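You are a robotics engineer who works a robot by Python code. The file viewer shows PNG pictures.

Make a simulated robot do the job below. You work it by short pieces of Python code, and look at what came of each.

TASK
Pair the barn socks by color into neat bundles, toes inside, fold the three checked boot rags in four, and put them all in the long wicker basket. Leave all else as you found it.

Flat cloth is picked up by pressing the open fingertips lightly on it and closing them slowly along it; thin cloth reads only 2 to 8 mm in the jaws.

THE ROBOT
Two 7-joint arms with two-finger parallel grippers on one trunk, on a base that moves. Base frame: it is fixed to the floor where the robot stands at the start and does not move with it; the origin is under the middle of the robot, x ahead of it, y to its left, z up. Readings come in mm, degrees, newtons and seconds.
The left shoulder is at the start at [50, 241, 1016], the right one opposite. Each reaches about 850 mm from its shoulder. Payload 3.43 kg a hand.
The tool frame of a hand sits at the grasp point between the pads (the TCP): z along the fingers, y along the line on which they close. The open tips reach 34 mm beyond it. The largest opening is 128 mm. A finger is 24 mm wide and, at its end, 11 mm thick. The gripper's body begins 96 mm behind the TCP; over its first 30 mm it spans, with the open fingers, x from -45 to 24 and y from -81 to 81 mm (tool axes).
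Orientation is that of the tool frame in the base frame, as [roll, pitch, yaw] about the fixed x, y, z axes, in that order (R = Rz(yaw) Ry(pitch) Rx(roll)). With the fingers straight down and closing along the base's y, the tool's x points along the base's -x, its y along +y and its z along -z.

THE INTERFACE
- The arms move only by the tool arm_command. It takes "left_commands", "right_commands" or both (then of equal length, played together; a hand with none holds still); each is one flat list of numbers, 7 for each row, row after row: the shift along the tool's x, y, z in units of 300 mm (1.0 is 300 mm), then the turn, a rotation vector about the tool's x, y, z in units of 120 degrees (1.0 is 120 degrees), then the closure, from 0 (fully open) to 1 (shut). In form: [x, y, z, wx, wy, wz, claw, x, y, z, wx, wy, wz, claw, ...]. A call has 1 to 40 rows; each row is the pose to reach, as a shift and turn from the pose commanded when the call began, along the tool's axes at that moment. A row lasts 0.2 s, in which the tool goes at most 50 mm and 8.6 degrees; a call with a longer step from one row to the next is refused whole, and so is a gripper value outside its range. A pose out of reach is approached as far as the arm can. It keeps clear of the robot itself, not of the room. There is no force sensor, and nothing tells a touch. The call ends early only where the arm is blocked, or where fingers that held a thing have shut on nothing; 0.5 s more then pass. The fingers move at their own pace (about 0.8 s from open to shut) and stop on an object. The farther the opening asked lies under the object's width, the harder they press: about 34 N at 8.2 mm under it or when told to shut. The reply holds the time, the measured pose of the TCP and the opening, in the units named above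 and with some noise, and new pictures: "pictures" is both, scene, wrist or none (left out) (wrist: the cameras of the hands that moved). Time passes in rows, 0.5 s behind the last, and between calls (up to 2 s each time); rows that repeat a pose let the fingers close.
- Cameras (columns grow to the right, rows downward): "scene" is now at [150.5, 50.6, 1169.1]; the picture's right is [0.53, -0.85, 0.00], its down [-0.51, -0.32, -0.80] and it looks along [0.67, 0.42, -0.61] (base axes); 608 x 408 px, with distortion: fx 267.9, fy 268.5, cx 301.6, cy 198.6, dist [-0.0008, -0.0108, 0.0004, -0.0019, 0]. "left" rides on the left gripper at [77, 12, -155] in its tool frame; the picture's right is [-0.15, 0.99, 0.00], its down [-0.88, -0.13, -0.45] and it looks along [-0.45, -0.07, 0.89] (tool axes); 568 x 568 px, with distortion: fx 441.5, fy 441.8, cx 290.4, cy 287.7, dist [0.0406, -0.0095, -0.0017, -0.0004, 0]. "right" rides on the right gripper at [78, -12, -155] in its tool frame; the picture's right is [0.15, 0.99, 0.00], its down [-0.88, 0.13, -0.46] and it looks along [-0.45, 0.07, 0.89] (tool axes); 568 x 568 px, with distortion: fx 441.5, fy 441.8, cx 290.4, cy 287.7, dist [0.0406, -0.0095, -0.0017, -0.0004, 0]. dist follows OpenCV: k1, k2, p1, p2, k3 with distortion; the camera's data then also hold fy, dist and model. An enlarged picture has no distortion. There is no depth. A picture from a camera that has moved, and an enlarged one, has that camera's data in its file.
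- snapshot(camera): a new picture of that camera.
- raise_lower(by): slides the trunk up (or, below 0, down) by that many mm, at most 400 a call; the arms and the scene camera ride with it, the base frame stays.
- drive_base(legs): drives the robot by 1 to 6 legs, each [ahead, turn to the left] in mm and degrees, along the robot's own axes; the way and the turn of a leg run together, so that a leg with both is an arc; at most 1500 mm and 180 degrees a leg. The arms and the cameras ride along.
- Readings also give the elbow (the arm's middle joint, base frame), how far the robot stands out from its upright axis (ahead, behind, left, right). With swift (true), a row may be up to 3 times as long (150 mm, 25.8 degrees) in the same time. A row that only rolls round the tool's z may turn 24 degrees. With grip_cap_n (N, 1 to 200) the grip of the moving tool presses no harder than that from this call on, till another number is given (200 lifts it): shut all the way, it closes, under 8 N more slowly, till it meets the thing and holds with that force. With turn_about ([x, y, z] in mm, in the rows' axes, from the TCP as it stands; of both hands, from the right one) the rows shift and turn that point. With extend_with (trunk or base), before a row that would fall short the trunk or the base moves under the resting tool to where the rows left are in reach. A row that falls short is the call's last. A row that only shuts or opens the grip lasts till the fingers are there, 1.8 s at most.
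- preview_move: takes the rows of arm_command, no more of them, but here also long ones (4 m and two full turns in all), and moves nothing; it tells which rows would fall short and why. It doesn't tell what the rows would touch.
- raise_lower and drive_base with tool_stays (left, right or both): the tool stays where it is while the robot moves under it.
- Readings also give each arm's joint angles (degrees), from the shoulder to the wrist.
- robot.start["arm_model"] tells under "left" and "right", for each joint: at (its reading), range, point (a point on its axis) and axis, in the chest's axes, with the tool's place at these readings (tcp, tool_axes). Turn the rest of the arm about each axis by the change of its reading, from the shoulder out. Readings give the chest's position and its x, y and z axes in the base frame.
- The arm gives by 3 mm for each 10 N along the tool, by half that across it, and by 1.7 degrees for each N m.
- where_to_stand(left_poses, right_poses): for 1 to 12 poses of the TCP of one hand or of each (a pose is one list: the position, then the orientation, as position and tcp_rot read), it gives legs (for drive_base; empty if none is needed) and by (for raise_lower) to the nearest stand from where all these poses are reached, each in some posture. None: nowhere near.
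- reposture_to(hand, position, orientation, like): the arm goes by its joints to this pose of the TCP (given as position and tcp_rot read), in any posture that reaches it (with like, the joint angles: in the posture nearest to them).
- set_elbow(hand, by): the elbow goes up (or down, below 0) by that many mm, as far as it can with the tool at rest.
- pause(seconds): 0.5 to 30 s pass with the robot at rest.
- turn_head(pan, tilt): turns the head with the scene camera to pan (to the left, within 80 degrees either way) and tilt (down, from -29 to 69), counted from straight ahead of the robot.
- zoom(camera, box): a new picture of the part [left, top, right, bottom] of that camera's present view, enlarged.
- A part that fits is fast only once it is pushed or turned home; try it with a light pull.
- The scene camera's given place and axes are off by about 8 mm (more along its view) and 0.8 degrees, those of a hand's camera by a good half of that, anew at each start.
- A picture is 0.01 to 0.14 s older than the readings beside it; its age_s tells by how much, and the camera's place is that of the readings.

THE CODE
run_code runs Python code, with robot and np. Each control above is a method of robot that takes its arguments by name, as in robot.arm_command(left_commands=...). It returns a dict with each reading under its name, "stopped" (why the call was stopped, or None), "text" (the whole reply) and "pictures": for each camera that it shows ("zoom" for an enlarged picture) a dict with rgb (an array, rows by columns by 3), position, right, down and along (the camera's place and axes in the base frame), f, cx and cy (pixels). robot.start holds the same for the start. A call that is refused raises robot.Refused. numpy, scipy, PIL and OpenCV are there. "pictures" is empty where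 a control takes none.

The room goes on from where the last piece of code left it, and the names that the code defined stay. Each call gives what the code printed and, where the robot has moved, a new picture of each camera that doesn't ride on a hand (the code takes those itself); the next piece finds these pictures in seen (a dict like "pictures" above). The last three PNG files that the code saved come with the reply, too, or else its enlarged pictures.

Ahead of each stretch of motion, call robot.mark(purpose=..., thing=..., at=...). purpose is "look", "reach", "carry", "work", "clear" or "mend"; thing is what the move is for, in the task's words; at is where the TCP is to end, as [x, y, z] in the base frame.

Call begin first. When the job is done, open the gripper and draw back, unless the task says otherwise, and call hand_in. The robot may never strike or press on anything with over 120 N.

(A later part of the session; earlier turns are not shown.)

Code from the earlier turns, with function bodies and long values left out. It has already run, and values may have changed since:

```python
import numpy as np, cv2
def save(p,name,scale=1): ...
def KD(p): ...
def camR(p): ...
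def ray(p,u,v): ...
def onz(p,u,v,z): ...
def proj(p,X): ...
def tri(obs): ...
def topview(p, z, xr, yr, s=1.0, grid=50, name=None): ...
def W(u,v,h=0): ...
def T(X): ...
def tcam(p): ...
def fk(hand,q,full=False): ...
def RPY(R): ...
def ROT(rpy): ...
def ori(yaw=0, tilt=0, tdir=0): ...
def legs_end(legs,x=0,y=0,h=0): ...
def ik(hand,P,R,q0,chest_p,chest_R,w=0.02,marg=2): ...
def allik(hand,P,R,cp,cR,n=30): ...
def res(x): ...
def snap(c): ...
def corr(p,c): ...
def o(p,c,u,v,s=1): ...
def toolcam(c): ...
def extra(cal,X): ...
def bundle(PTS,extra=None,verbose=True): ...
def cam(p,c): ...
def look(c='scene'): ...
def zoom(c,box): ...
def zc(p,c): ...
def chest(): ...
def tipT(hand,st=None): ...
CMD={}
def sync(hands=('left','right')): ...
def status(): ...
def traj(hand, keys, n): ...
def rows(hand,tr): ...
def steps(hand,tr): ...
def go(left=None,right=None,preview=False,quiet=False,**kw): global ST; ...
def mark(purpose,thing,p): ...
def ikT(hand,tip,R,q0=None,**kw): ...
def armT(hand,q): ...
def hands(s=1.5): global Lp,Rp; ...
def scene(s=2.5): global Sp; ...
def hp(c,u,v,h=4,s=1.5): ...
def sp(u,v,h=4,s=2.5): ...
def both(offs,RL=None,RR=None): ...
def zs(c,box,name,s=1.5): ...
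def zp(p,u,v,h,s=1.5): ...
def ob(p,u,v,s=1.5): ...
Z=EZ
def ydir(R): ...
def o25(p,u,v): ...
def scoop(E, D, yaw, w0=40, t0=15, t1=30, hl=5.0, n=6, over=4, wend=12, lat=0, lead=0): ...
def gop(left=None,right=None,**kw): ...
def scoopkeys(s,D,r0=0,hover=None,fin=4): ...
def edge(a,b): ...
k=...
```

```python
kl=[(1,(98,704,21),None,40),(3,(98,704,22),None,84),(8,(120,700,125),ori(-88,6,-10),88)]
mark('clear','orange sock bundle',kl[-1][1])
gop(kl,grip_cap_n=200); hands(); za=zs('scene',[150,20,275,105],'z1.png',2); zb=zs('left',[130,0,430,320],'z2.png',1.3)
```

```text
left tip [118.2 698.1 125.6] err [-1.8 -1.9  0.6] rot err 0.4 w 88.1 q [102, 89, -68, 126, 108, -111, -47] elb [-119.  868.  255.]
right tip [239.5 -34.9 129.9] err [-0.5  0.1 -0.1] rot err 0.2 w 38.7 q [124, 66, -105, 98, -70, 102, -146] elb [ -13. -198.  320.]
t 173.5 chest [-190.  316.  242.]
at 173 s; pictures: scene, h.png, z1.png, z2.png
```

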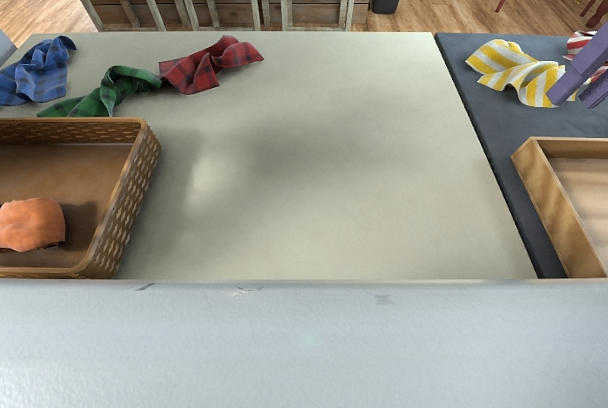

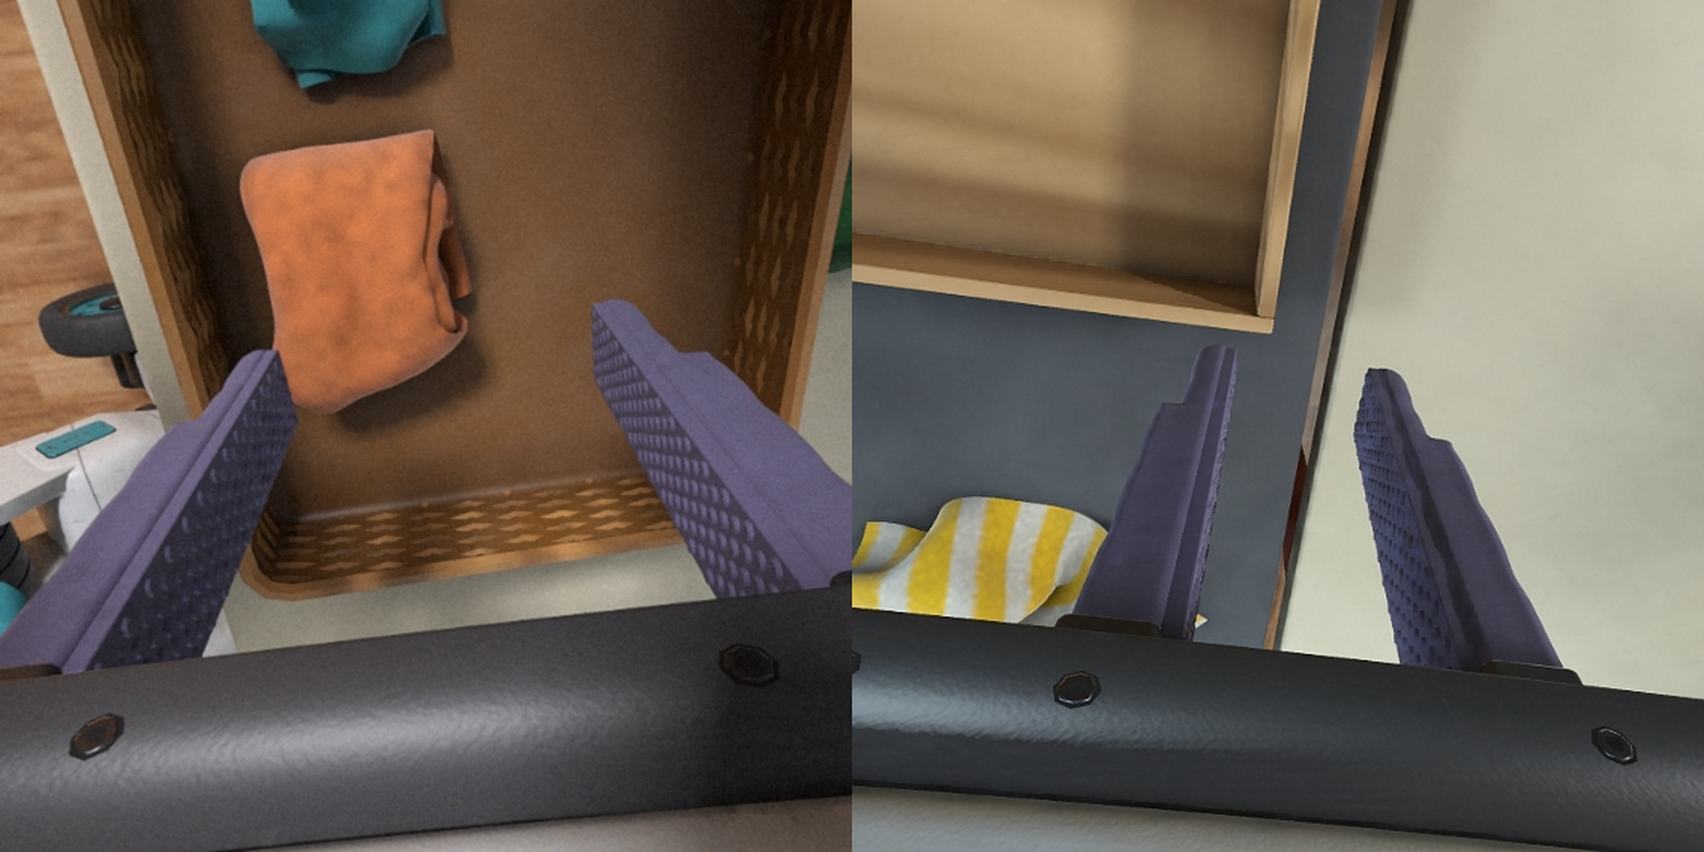

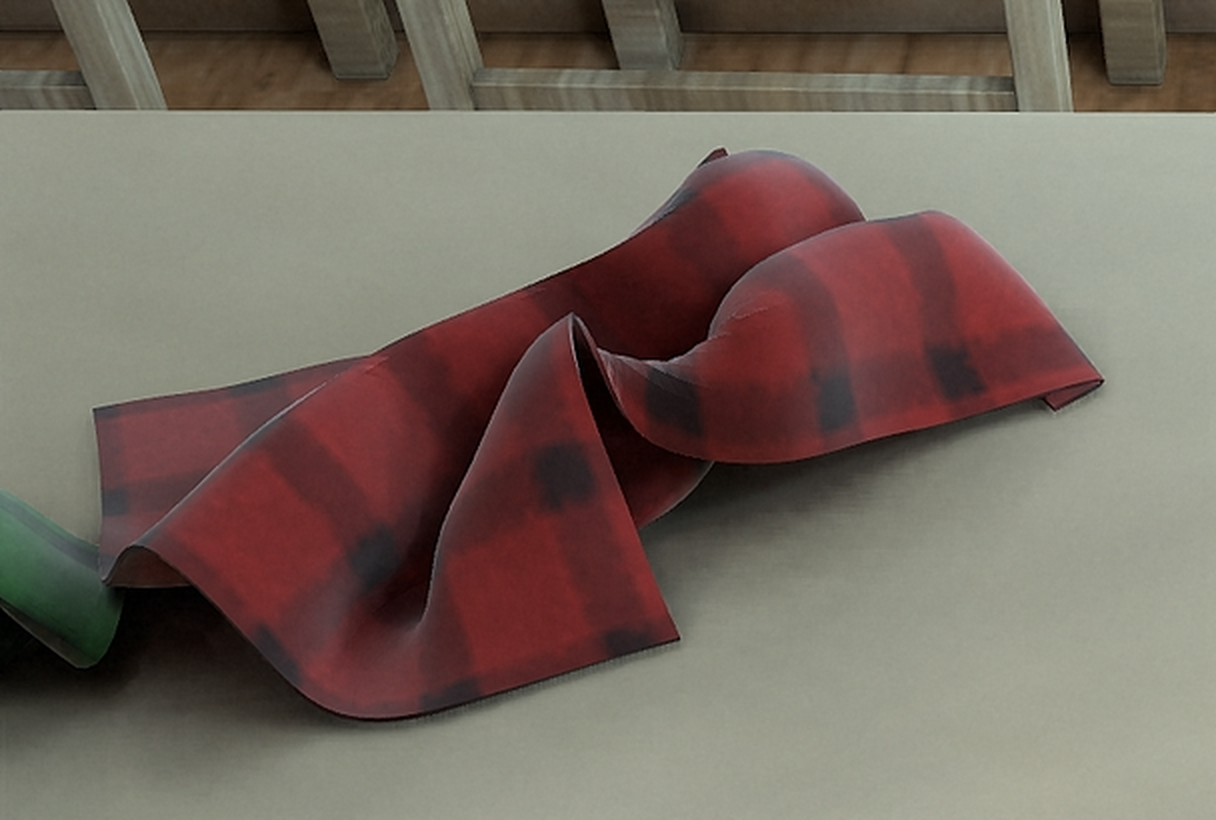

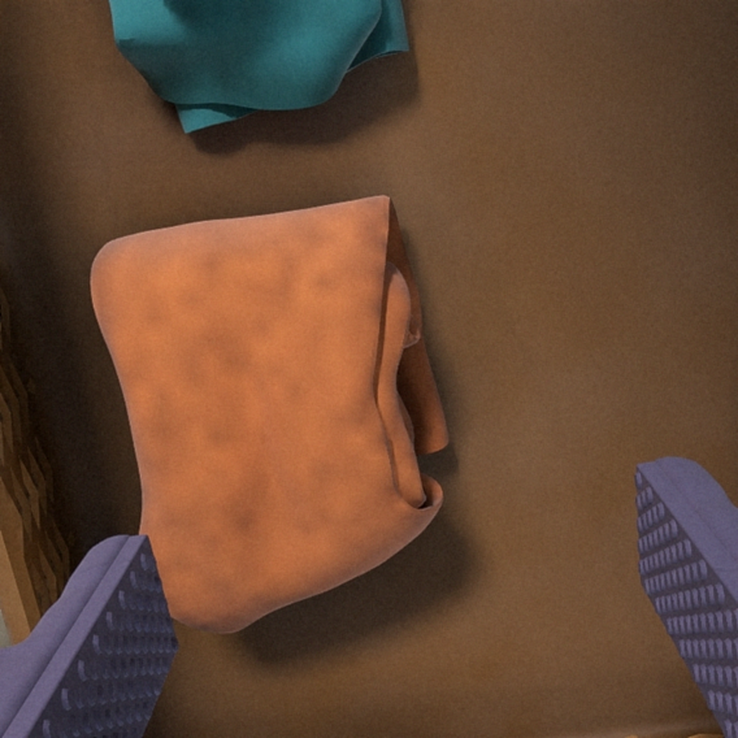

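```python
A=zp(za,95,409,8,2); A2=zp(za,103,540,8,2); B=zp(za,679,639,8,2); B2=zp(za,440,706,8,2); print(A,A2,B,B2,zp(za,1055,409,8,2),zp(za,722,150,8,2))
def unit(v): v=np.array(v,float).copy(); v[2]=0; return v/np.linalg.norm(v)
def cornergrip(C,C2,side,yaw_near,lat=0,along=13,w0=26,over=1,hl=4.3,t0=2,t1=7):
    # C corner, C2 a point on the edge to be held; side=+1 if the cloth lies to the left of C->C2
    e=unit(C2-C); n=side*np.array([-e[1],e[0],0]); y=np.degrees(np.arctan2(e[1],e[0]))
    y=min((y+180*k for k in range(-3,4)),key=lambda a:abs(a-yaw_near))
    E=np.array([C[0],C[1],0])+e*along
    s=scoop(E,-n,y,w0=w0,t0=t0,t1=t1,hl=hl,n=3,over=over,wend=12,lat=lat,lead=1)
    return s,-n,y
s_,D,yw=cornergrip(A,A2,1,-160,lat=-18,along=17); print(s_[0][0],D,yw)
kl=[(7,(330,665,135),ori(-125,14,5),50),(14,s_[0][0]+Z*50,s_[0][1],26)]
kr=[(14,(200,130,120),ori(-60,0),26)]
mark('reach','corner of the red checked boot rag',kl[-1][1])
gop(kl,kr); hands()
```

```text
[508.5 641.7   8. ] [460.  626.4   8. ] [426.2 492.2   8. ] [404.2 539.3   8. ] [508.8 418.2   8. ] [618.  512.5   8. ]
[500.66 626.65   8.43] [-0.3   0.95 -0.  ] -162.49139475008215
left tip [499.8 627.3  59.8] err [-0.9  0.6  1.4] rot err 0.4 w 26.1 q [95, 30, -84, 52, 78, -84, -141] elb [134. 698. 267.]
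right tip [200.1 130.  120. ] err [ 0.1 -0.   0. ] rot err 0.2 w 25.7 q [129, 45, -109, 112, -62, 89, -57] elb [  48. -130.  383.]
t 176.8 chest [-190.  316.  242.]
at 177 s; pictures: scene, h.png
```

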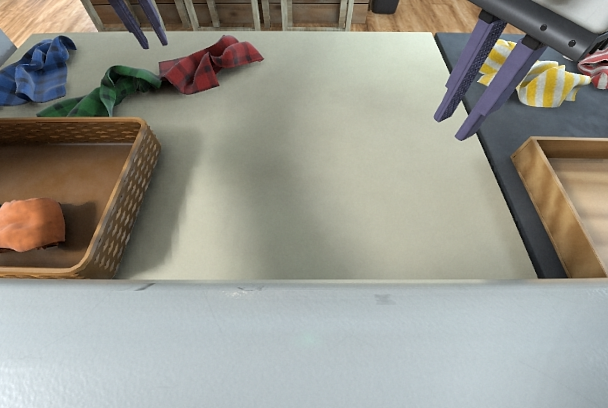

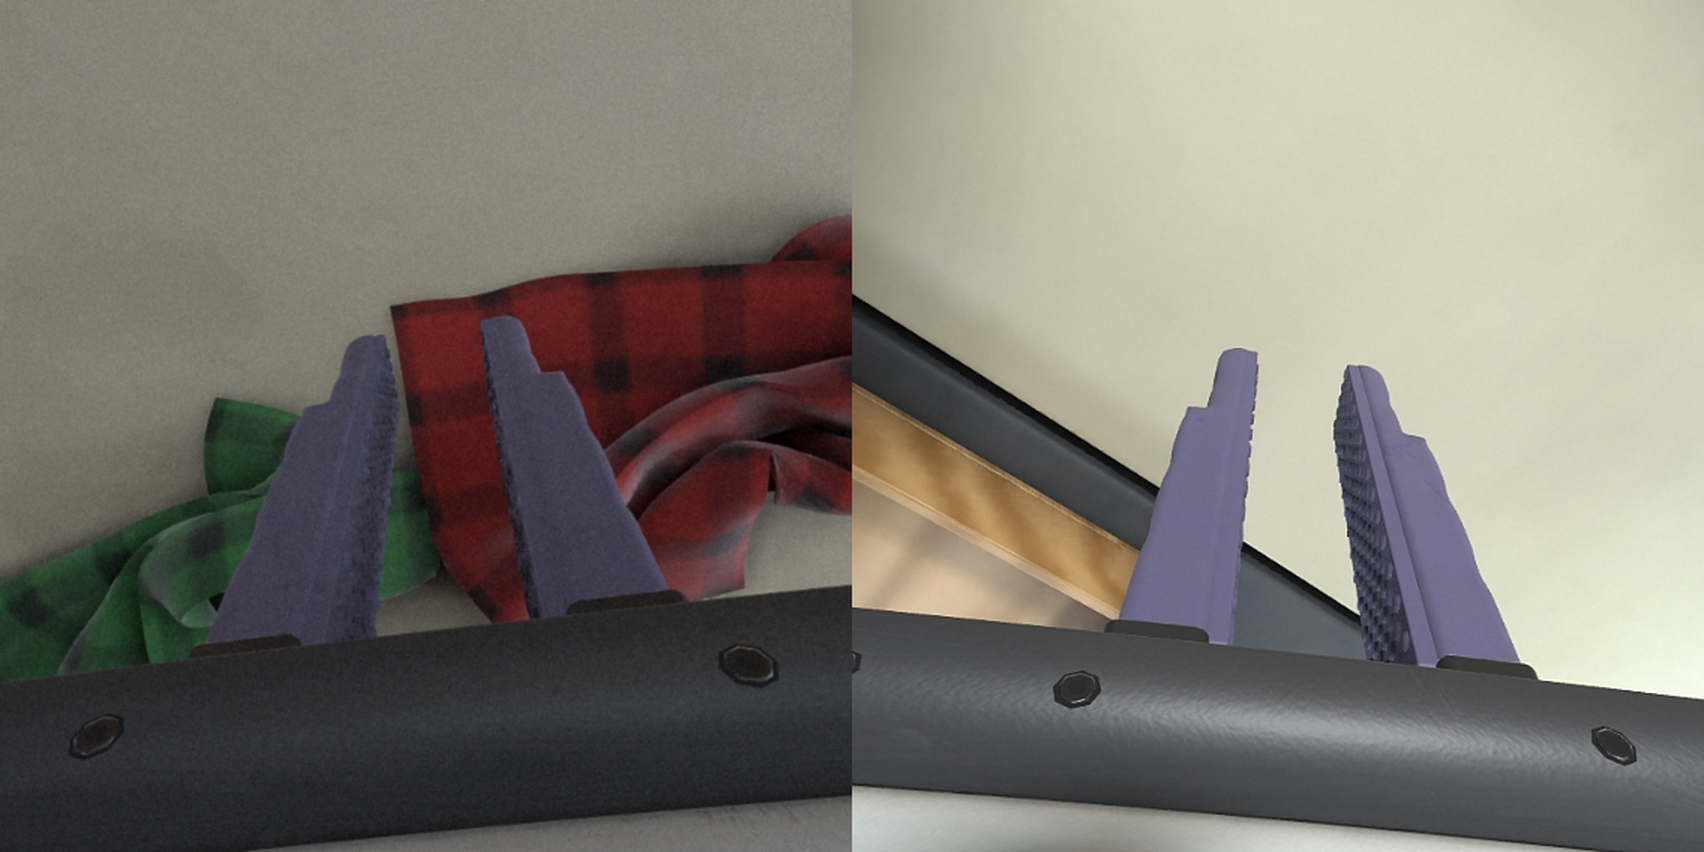

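```python
A=hp('left',390,306,7.5); A2=hp('left',425,500,7.5); print(A,A2)
s_,D,yw=cornergrip(A,A2,1,-160,lat=-18,along=17); print(s_[0][0],D,yw)
mark('reach','corner of the red checked boot rag',s_[-1][0])
gop(scoopkeys(s_,D,r0=1,hover=14)); hands(); zb=zs('left',[220,170,380,300],'z2.png',1.2)
```

```text
[516.1 648.9   7.5] [447.2 624.5   7.5]
[508.79 633.59   8.43] [-0.33  0.94 -0.  ] -160.49909087483965
left tip [512.3 622.4  13.1] err [-0.5  0.1  3.7] rot err 0.5 w 7.3 q [90, 31, -83, 51, 79, -76, -139] elb [133. 703. 243.]
right tip [199.8 129.8 120.1] err [-0.2 -0.2  0.1] rot err 0.2 w 25.7 q [129, 45, -109, 112, -62, 89, -57] elb [  48. -130.  383.]
t 179.3 chest [-190.  316.  243.]
at 179 s; pictures: scene, h.png, z2.png
```

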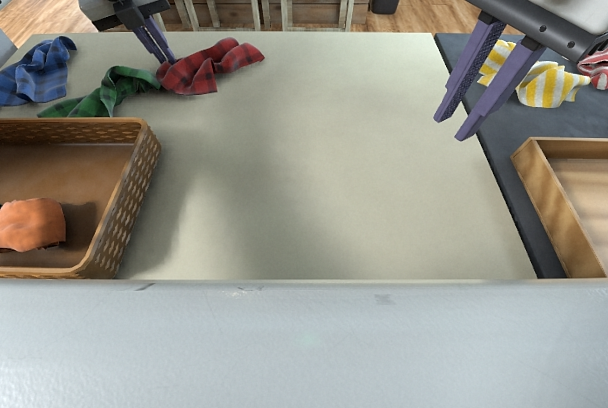

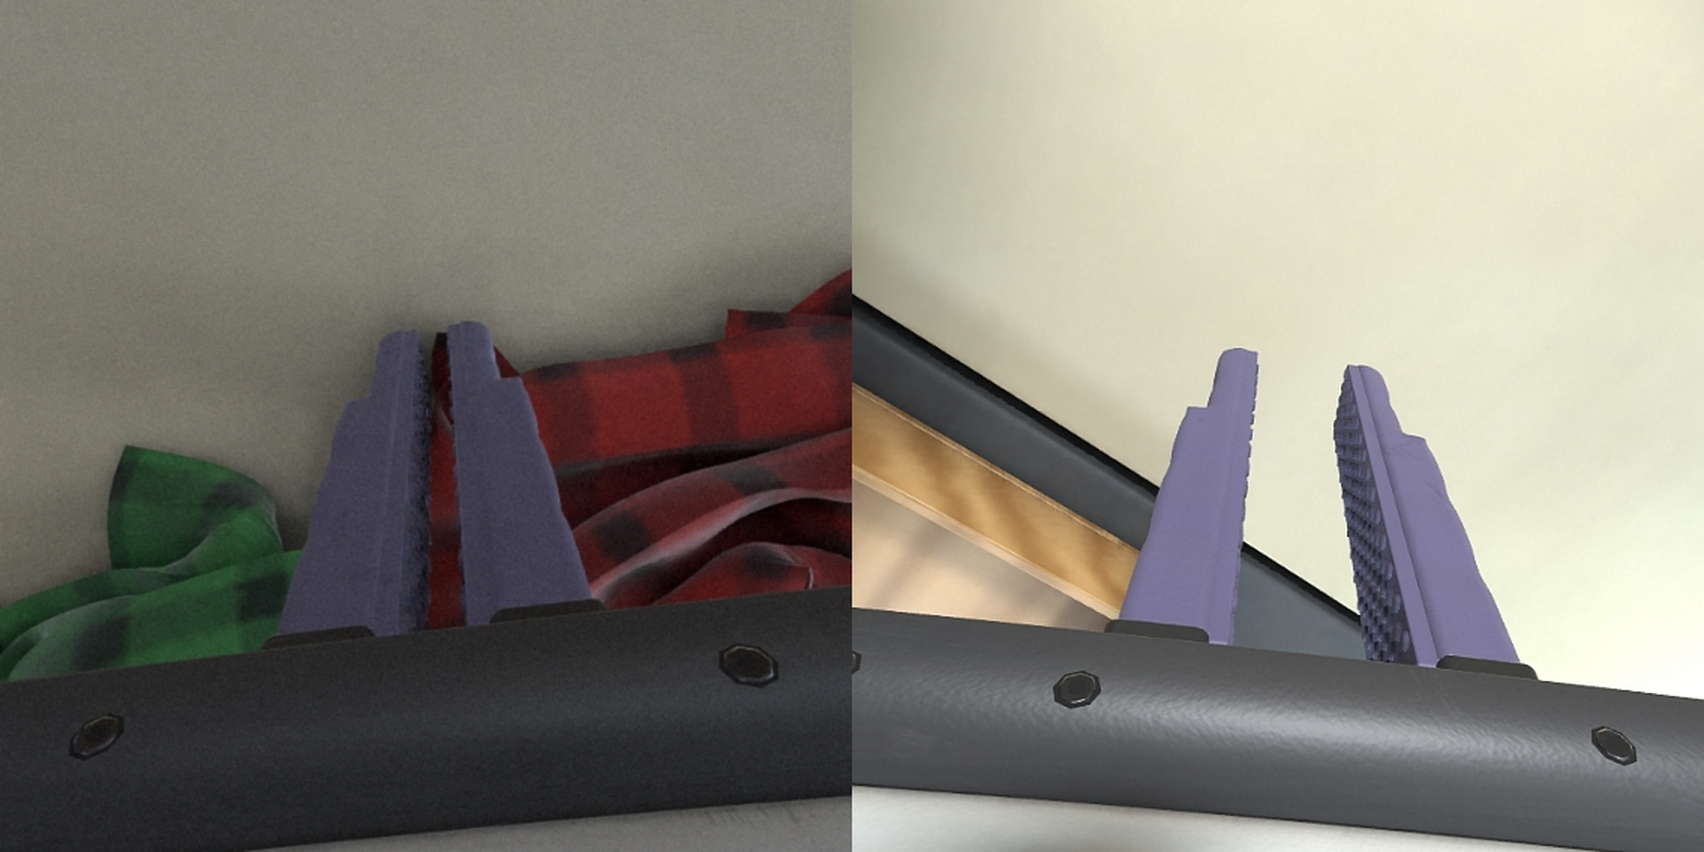

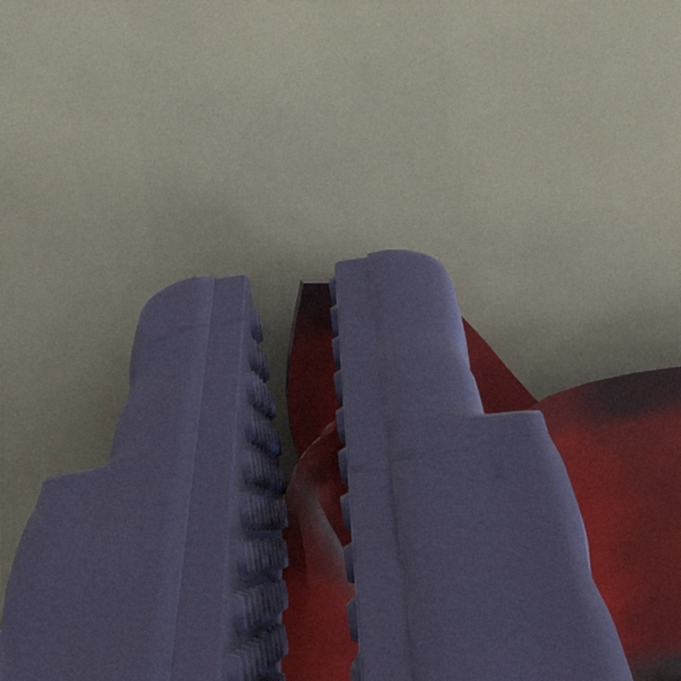

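```python
p=CMD['left'][0].copy()
kl=[(3,p+[-6,-14,34],ori(-160,16,20),0),(9,(450,480,50),ori(-150,10,15),0),(15,(330,440,40),ori(-130,0),0)]
mark('carry','red checked boot rag to the free table',kl[-1][1])
gop(kl); hands(); scene(); za=zs('scene',[190,60,400,210],'z1.png',2)
```

```text
left tip [329.7 439.3  40.1] err [-0.3 -0.7  0.1] rot err 0.2 w 2.0 q [91, 25, -80, 81, 89, -101, -74] elb [148. 671. 254.]
right tip [200.3 129.8 120. ] err [ 0.3 -0.2  0. ] rot err 0.2 w 25.7 q [129, 45, -109, 112, -62, 89, -57] elb [  48. -130.  384.]
t 182.7 chest [-190.  316.  244.]
at 183 s; pictures: scene, h.png, s.png, z1.png
```

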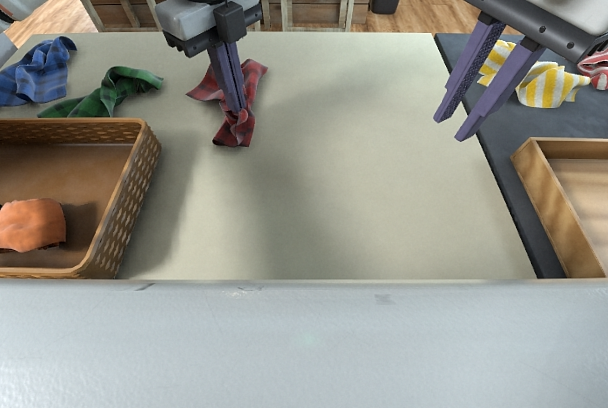

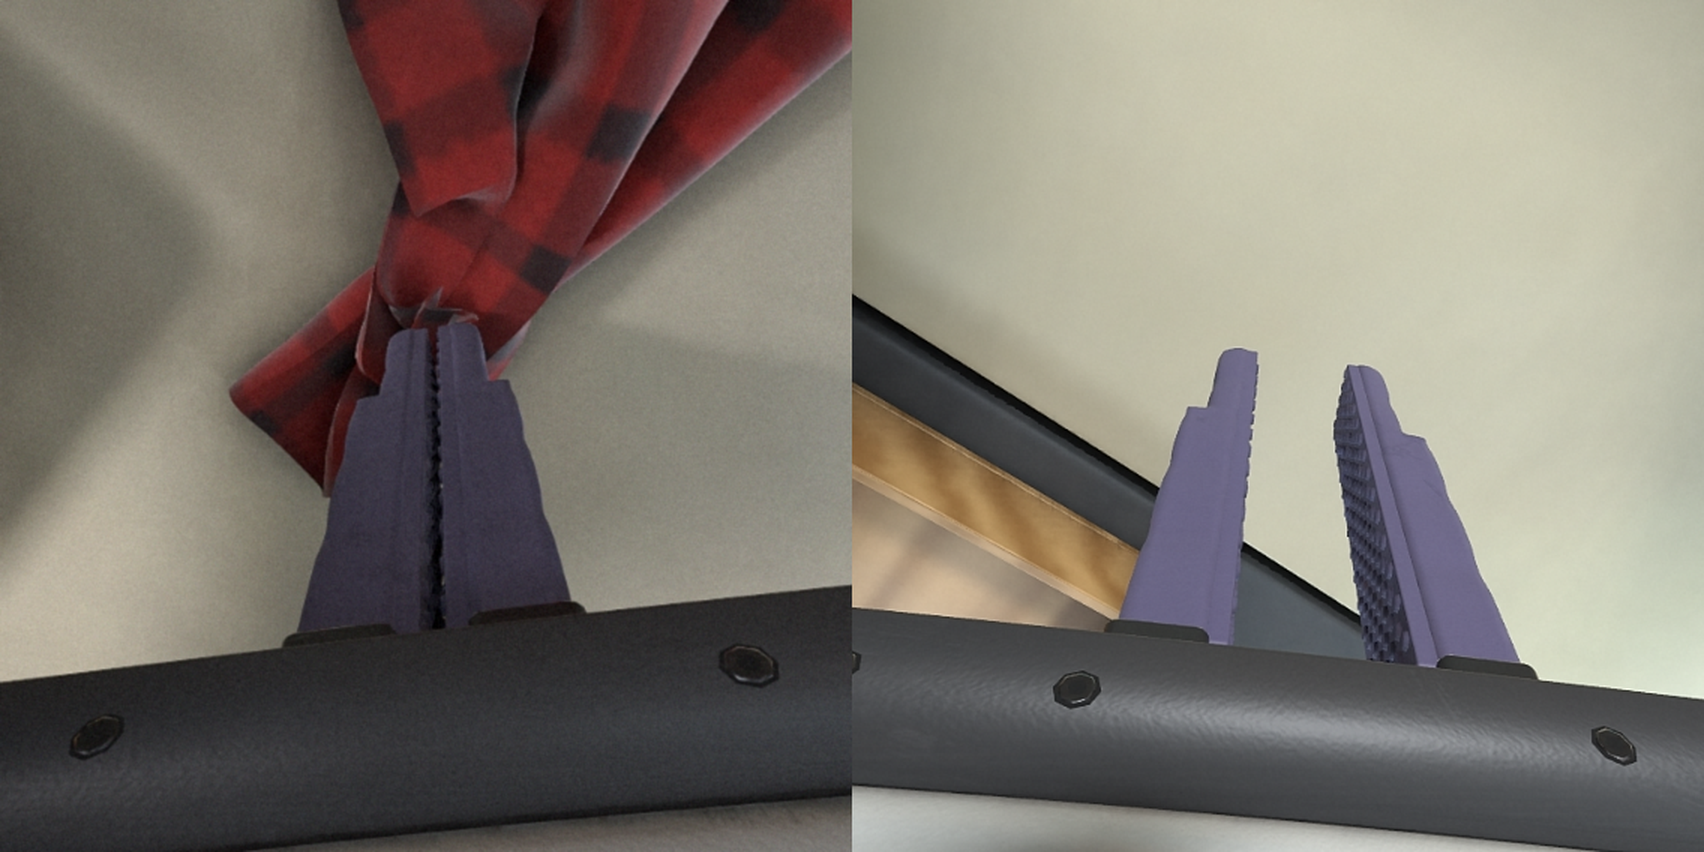

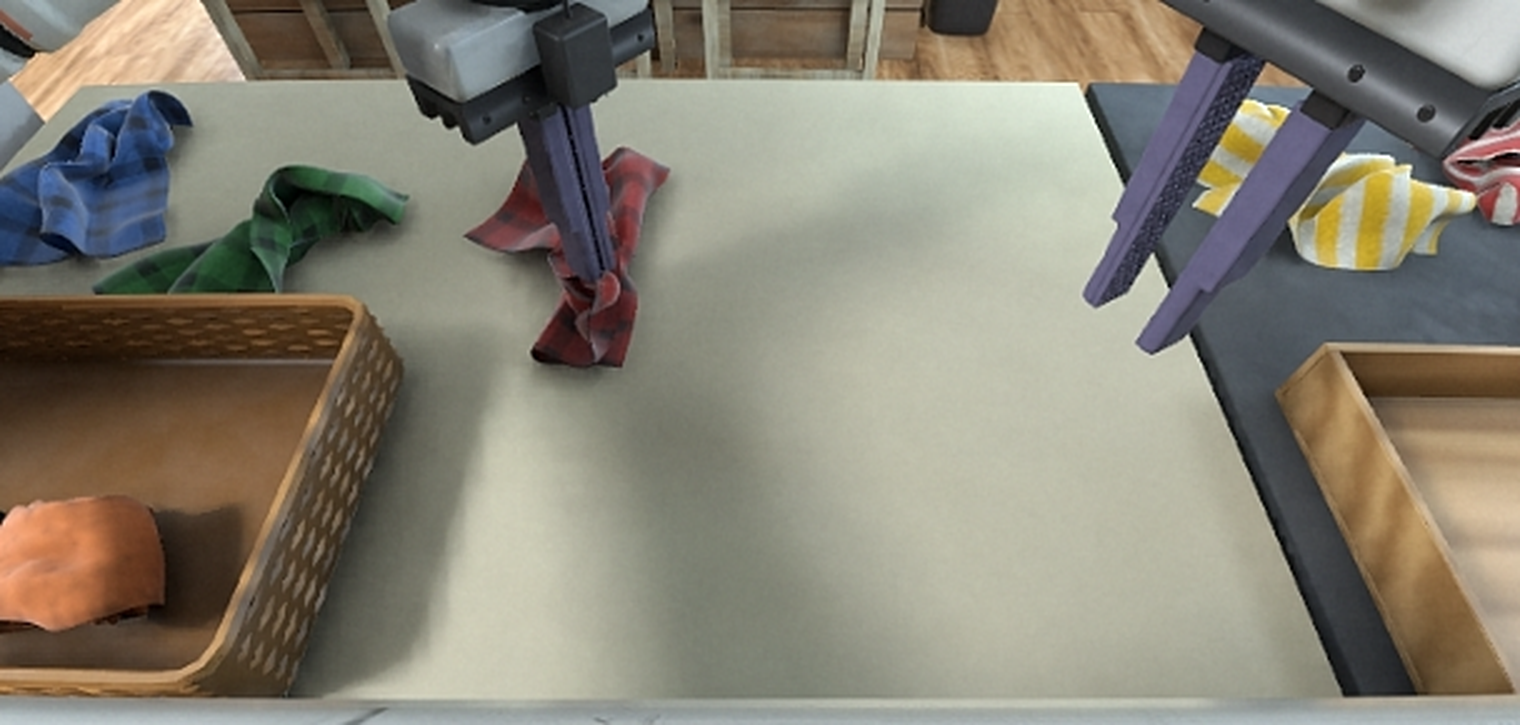

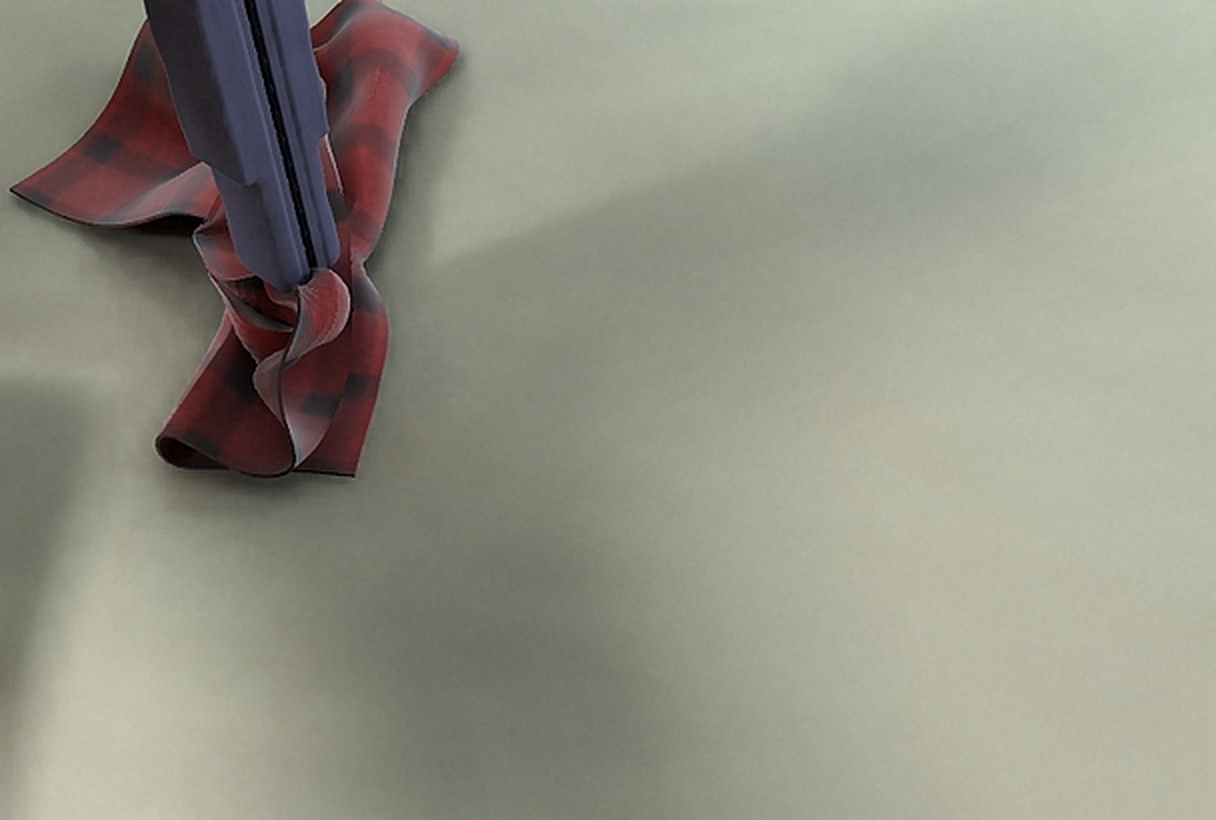

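```python
print(zp(za,356,477,7,2),zp(za,160,445,14,2),zp(za,10,190,7,2),zp(za,460,44,7,2))
zb=zs('left',[130,110,400,360],'z2.png',1.4)
for tip,R in [((250,430,250),ori(-90,0)),((250,430,250),ori(-90,25,0)),((150,430,240),ori(-90,15,0)),((330,400,340),ori(-90,40,0))]:
    q,e=ikT('left',tip,R); print('L',tip,q.round(0),round(e,1))
for tip,R in [((250,230,250),ori(-90,0)),((250,230,250),ori(-90,25,0)),((150,230,240),ori(-90,15,0)),((275,455,8),ori(-90,0)),((275,455,8),ori(-90,20,90))]:
    q,e=ikT('right',tip,R); print('R',tip,q.round(0),round(e,1))
```

```text
[264.1 414.7   7. ] [271.1 477.3  14. ] [403.3 558.4   7. ] [492.3 397.2   7. ]
L (250, 430, 250) [ 121.   23.  -83.   79.  116. -113.  -27.] 0.0
L (250, 430, 250) [ 114.   30.  -69.  107.   96. -110.  -13.] 0.0
L (150, 430, 240) [ 123.   33.  -72.  115.  117. -108.   -2.] 0.0
L (330, 400, 340) [ 119.   21.  -67.   92.   79. -109.  -24.] 0.0
R (250, 230, 250) [ 136.   19. -106.   77.  -48.  100.  -34.] 0.0
R (250, 230, 250) [ 144.   28. -104.  105.  -65.   84.  -17.] 0.0
R (150, 230, 240) [ 151.   30. -102.  113.  -50.   87.  -12.] 0.0
R (275, 455, 8) [ 107.  -18. -111.   54.  -61.   80.  -24.] 0.0
R (275, 455, 8) [ 106.    1. -108.   77.  -62.   58.  -22.] 0.0
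at 183 s; pictures: z2.png
```

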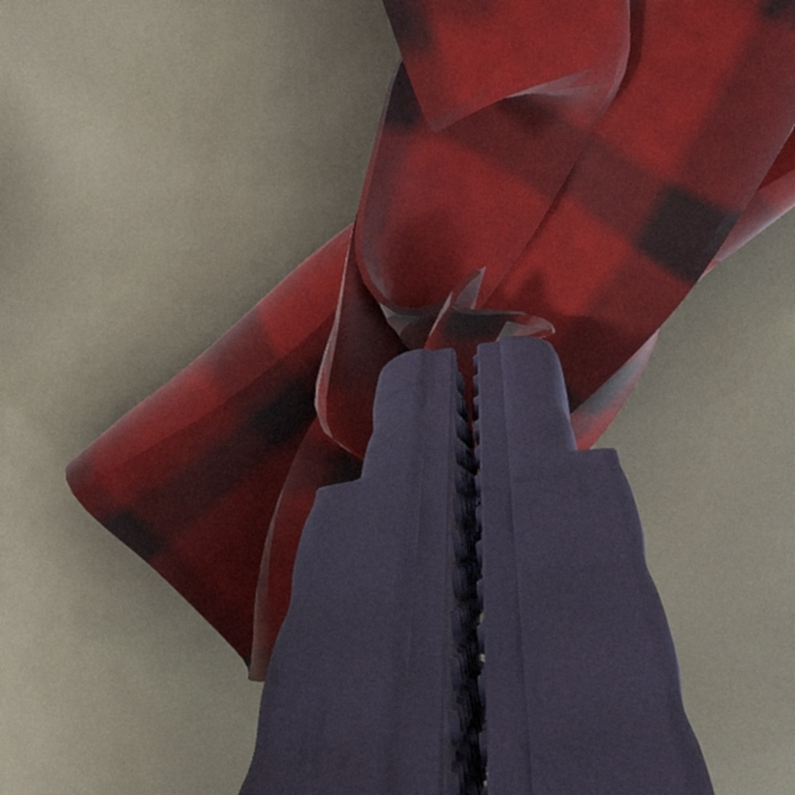

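```python
kl=[(4,(338,480,80),ori(-120,8,-90),0),(8,(350,545,95),ori(-100,20,-90),0)]
kr=[(3,(210,170,112),None,26),(12,(270,395,55),ori(-90,8,90),26)]
mark('reach','second corner of the red checked boot rag',kr[-1][1])
gop(kl,kr); hands(); scene(); za=zs('scene',[150,40,340,190],'z1.png',2)
```

```text
left tip [349.5 544.4  96. ] err [-0.5 -0.6  1. ] rot err 0.5 w 2.0 q [91, 44, -70, 75, 102, -99, -65] elb [ 93. 760. 251.]
right tip [270.1 395.   54.8] err [ 0.1  0.  -0.2] rot err 0.0 w 25.7 q [115, 2, -109, 77, -58, 72, -22] elb [146.  87. 367.]
t 186.0 chest [-190.  317.  242.]
at 186 s; pictures: scene, h.png, s.png, z1.png
```

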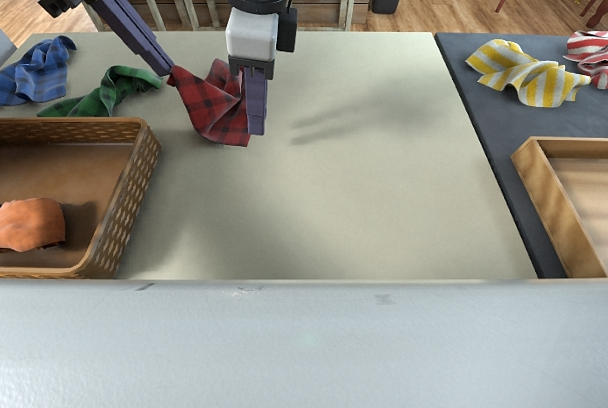

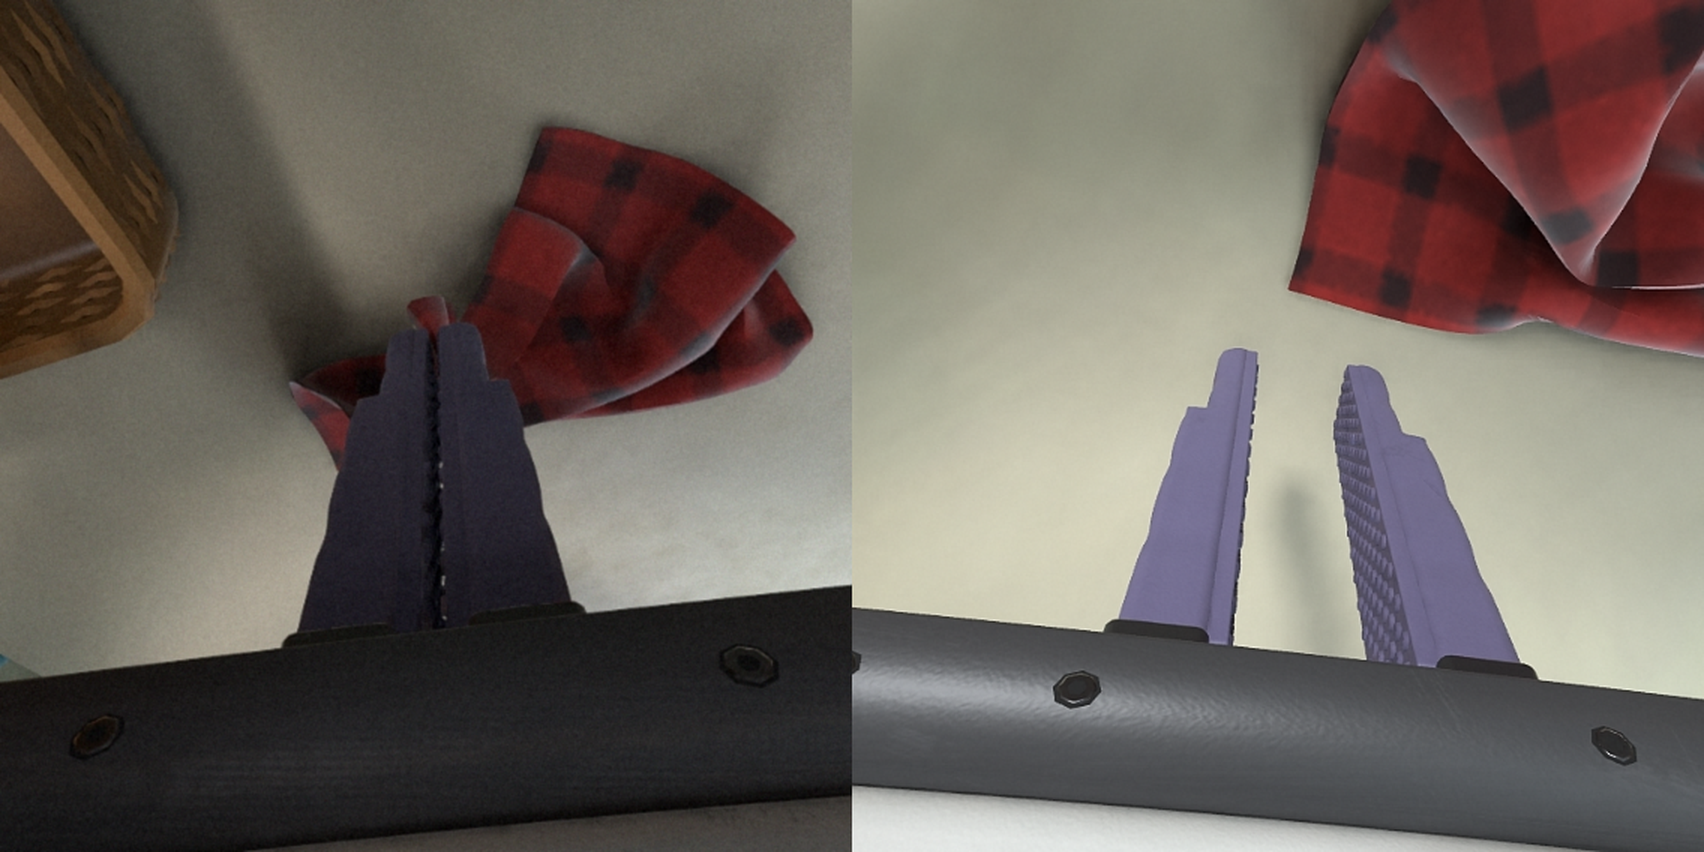

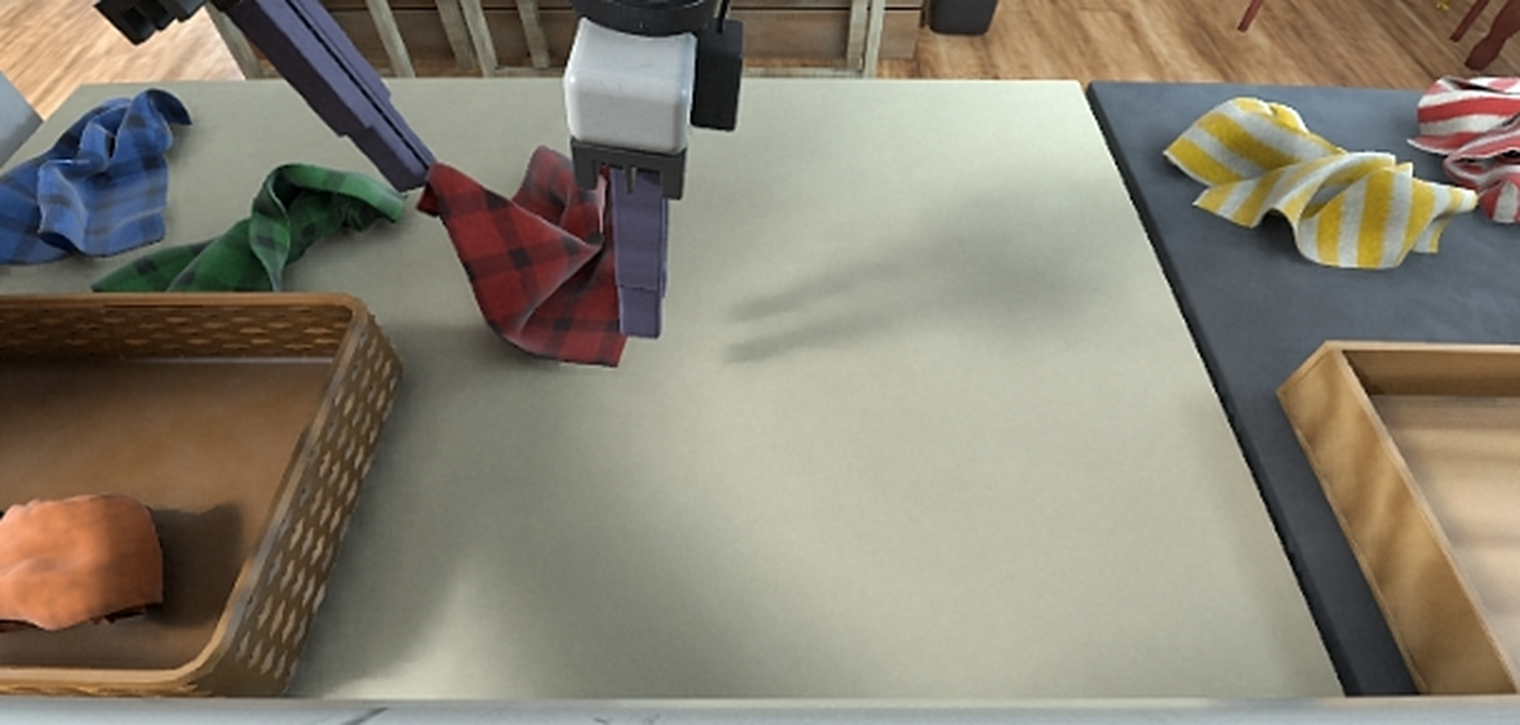

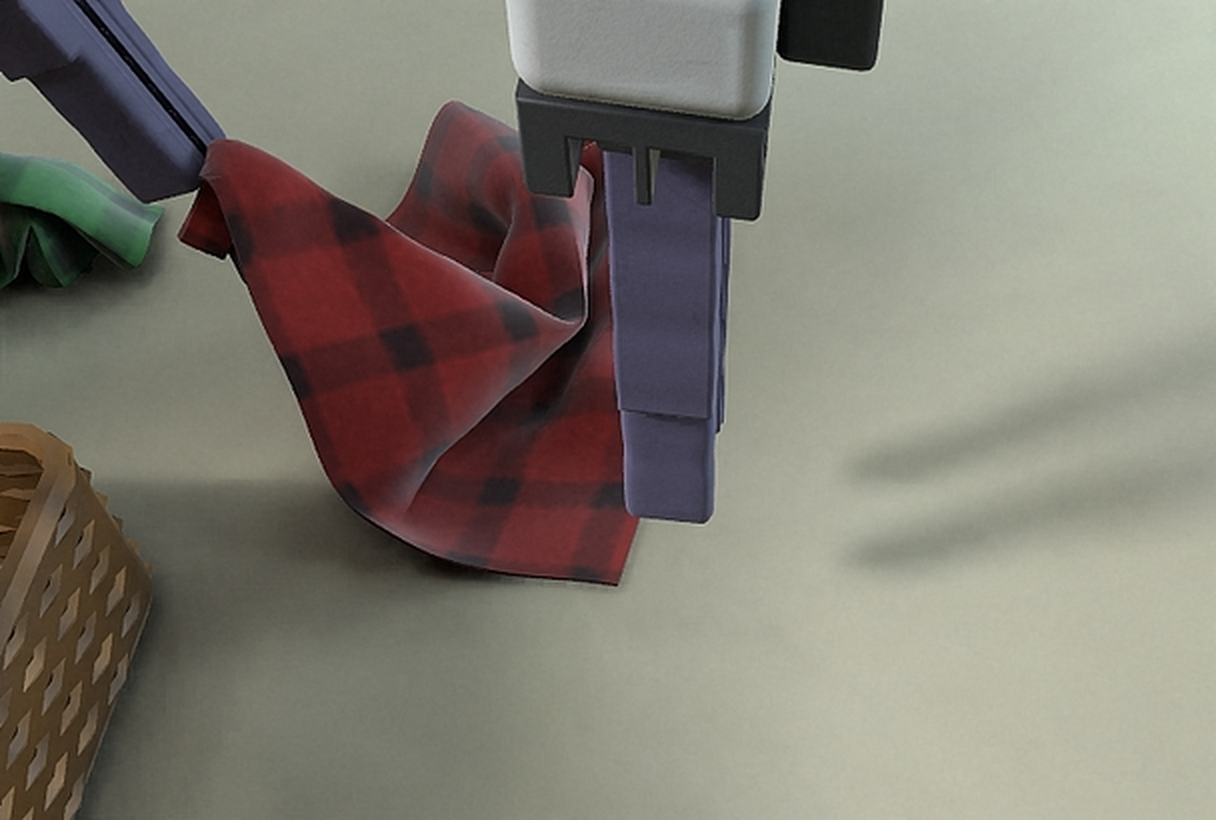

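```python
B=hp('right',1289,290,7.5); B2=hp('right',1322,150,7.5); print(B,B2)
def pinch(C,C2,side,yaw_near,along=13,w0=24,inset=4,h=5.2,lat=0):
    e=unit(C2-C); n=side*np.array([-e[1],e[0],0]); y=np.degrees(np.arctan2(e[1],e[0]))
    y=min((y+180*k for k in range(-3,4)),key=lambda a:abs(a-yaw_near))
    p=np.array([C[0],C[1],h+11*abs(np.sin(np.radians(lat)))])+e*along+n*(inset+w0/2)
    return p,ori(y,lat,y),w0,n,y
def pinchkeys(g,r0=0,hover=14,shift=5):
    p,R,w,n,y=g
    return [(r0+2,p+Z*hover,R,w),(r0+4,p,R,w),(r0+5,p,R,w),(r0+8,p+n*shift*0.7,R,12),(r0+9,p+n*shift,R,0),(r0+10,None,None,0)]
gR=pinch(B,B2,-1,-90); print(gR[0],gR[3],gR[4])
mark('reach','second corner of the red checked boot rag',gR[0])
gop(None,pinchkeys(gR,r0=1)); hands(); zb=zs('right',[220,150,400,310],'z2.png',1.2)
```

```text
[264.5 419.8   7.5] [268.8 467.    7.5]
[281.61 431.29   5.2 ] [ 1.   -0.09 -0.  ] -95.20537366013524
left tip [349.1 544.3  96.3] err [-0.9 -0.7  1.3] rot err 0.5 w 2.0 q [91, 44, -70, 75, 102, -99, -65] elb [ 94. 761. 251.]
right tip [286.2 431.    7.7] err [-0.4  0.2  2.5] rot err 0.2 w 0.0 q [109, -14, -113, 57, -59, 78, -20] elb [144. 171. 329.]
t 188.7 chest [-190.  316.  242.]
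at 189 s; pictures: scene, h.png, z2.png
```

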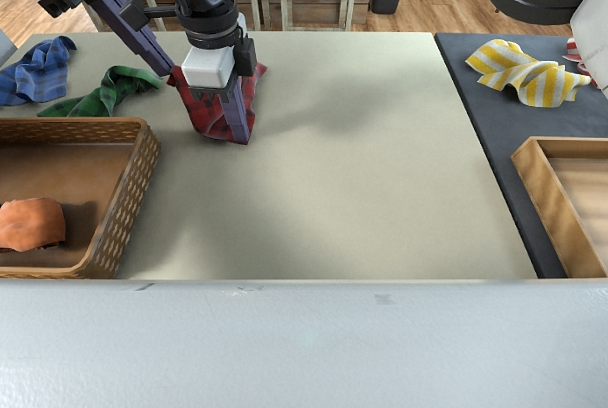

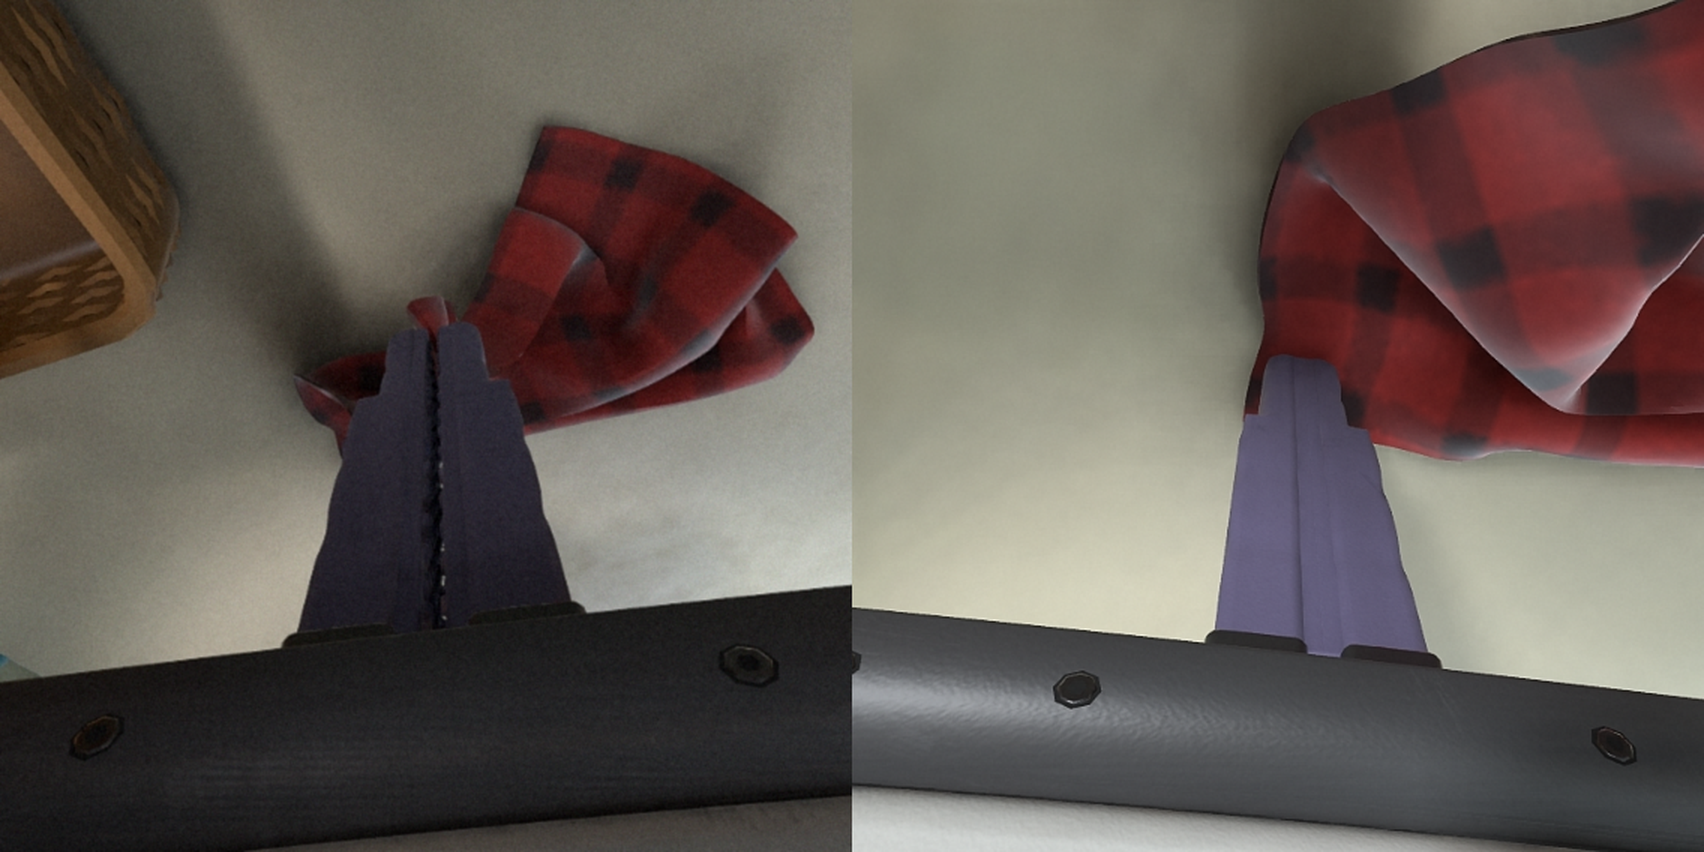

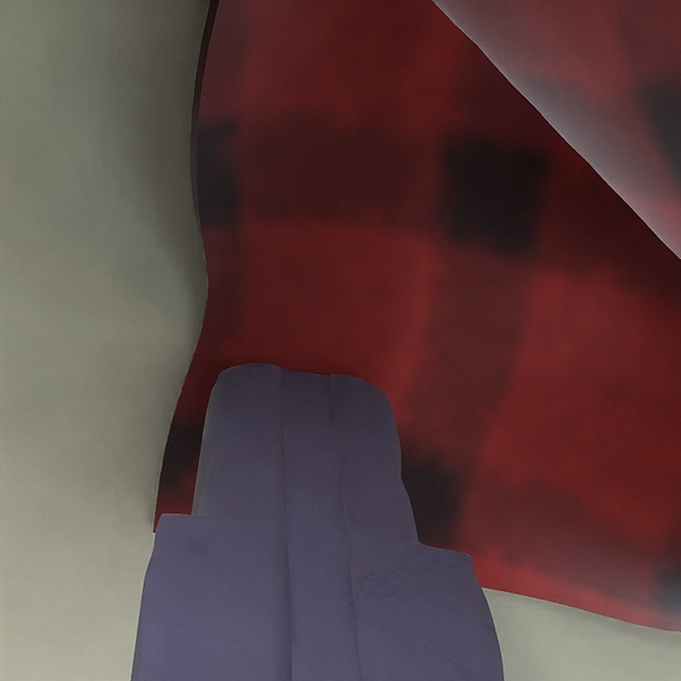

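```python
e1=zp(zb,156,528,7.5,1.2); e2=zp(zb,205,290,7.5,1.2); print(e1,e2,zp(zb,490,588,7.5,1.2))
B=np.array([e1[0]-0.5,420.5,7.5]); B2=B+unit(e2-e1)*40
def pinchkeys(g,r0=0,hover=14,shift=8,nclose=7):
    p,R,w,n,y=g
    return [(r0+2,p+Z*hover,R,w),(r0+4,p,R,w),(r0+5,p,R,w),(r0+5+nclose,p+n*shift*0.8,R,13),(r0+6+nclose,p+n*shift,R,0),(r0+7+nclose,None,None,0)]
gR=pinch(B,B+np.array([0.12,1,0]),-1,-90,w0=44,inset=4,along=14,h=5.6); print(gR[0])
mark('mend','second corner of the red checked boot rag',gR[0])
gop(None,[(1,CMD['right'][0]+Z*9,None,0)]+pinchkeys(gR,r0=1,hover=9)); hands(); zb=zs('right',[220,150,400,310],'z2.png',1.2)
```

```text
[269.6 421.3   7.5] [274.6 452.2   7.5] [312.  415.1   7.5]
[296.58 431.3    5.6 ]
left tip [349.3 544.4  96.2] err [-0.7 -0.6  1.2] rot err 0.5 w 2.0 q [91, 44, -70, 75, 102, -99, -65] elb [ 94. 761. 251.]
right tip [303.9 430.6   7.7] err [-0.6  0.2  2.1] rot err 0.3 w 2.5 q [107, -16, -113, 51, -59, 80, -22] elb [145. 178. 320.]
t 192.6 chest [-190.  316.  242.]
at 193 s; pictures: scene, h.png, z2.png
```

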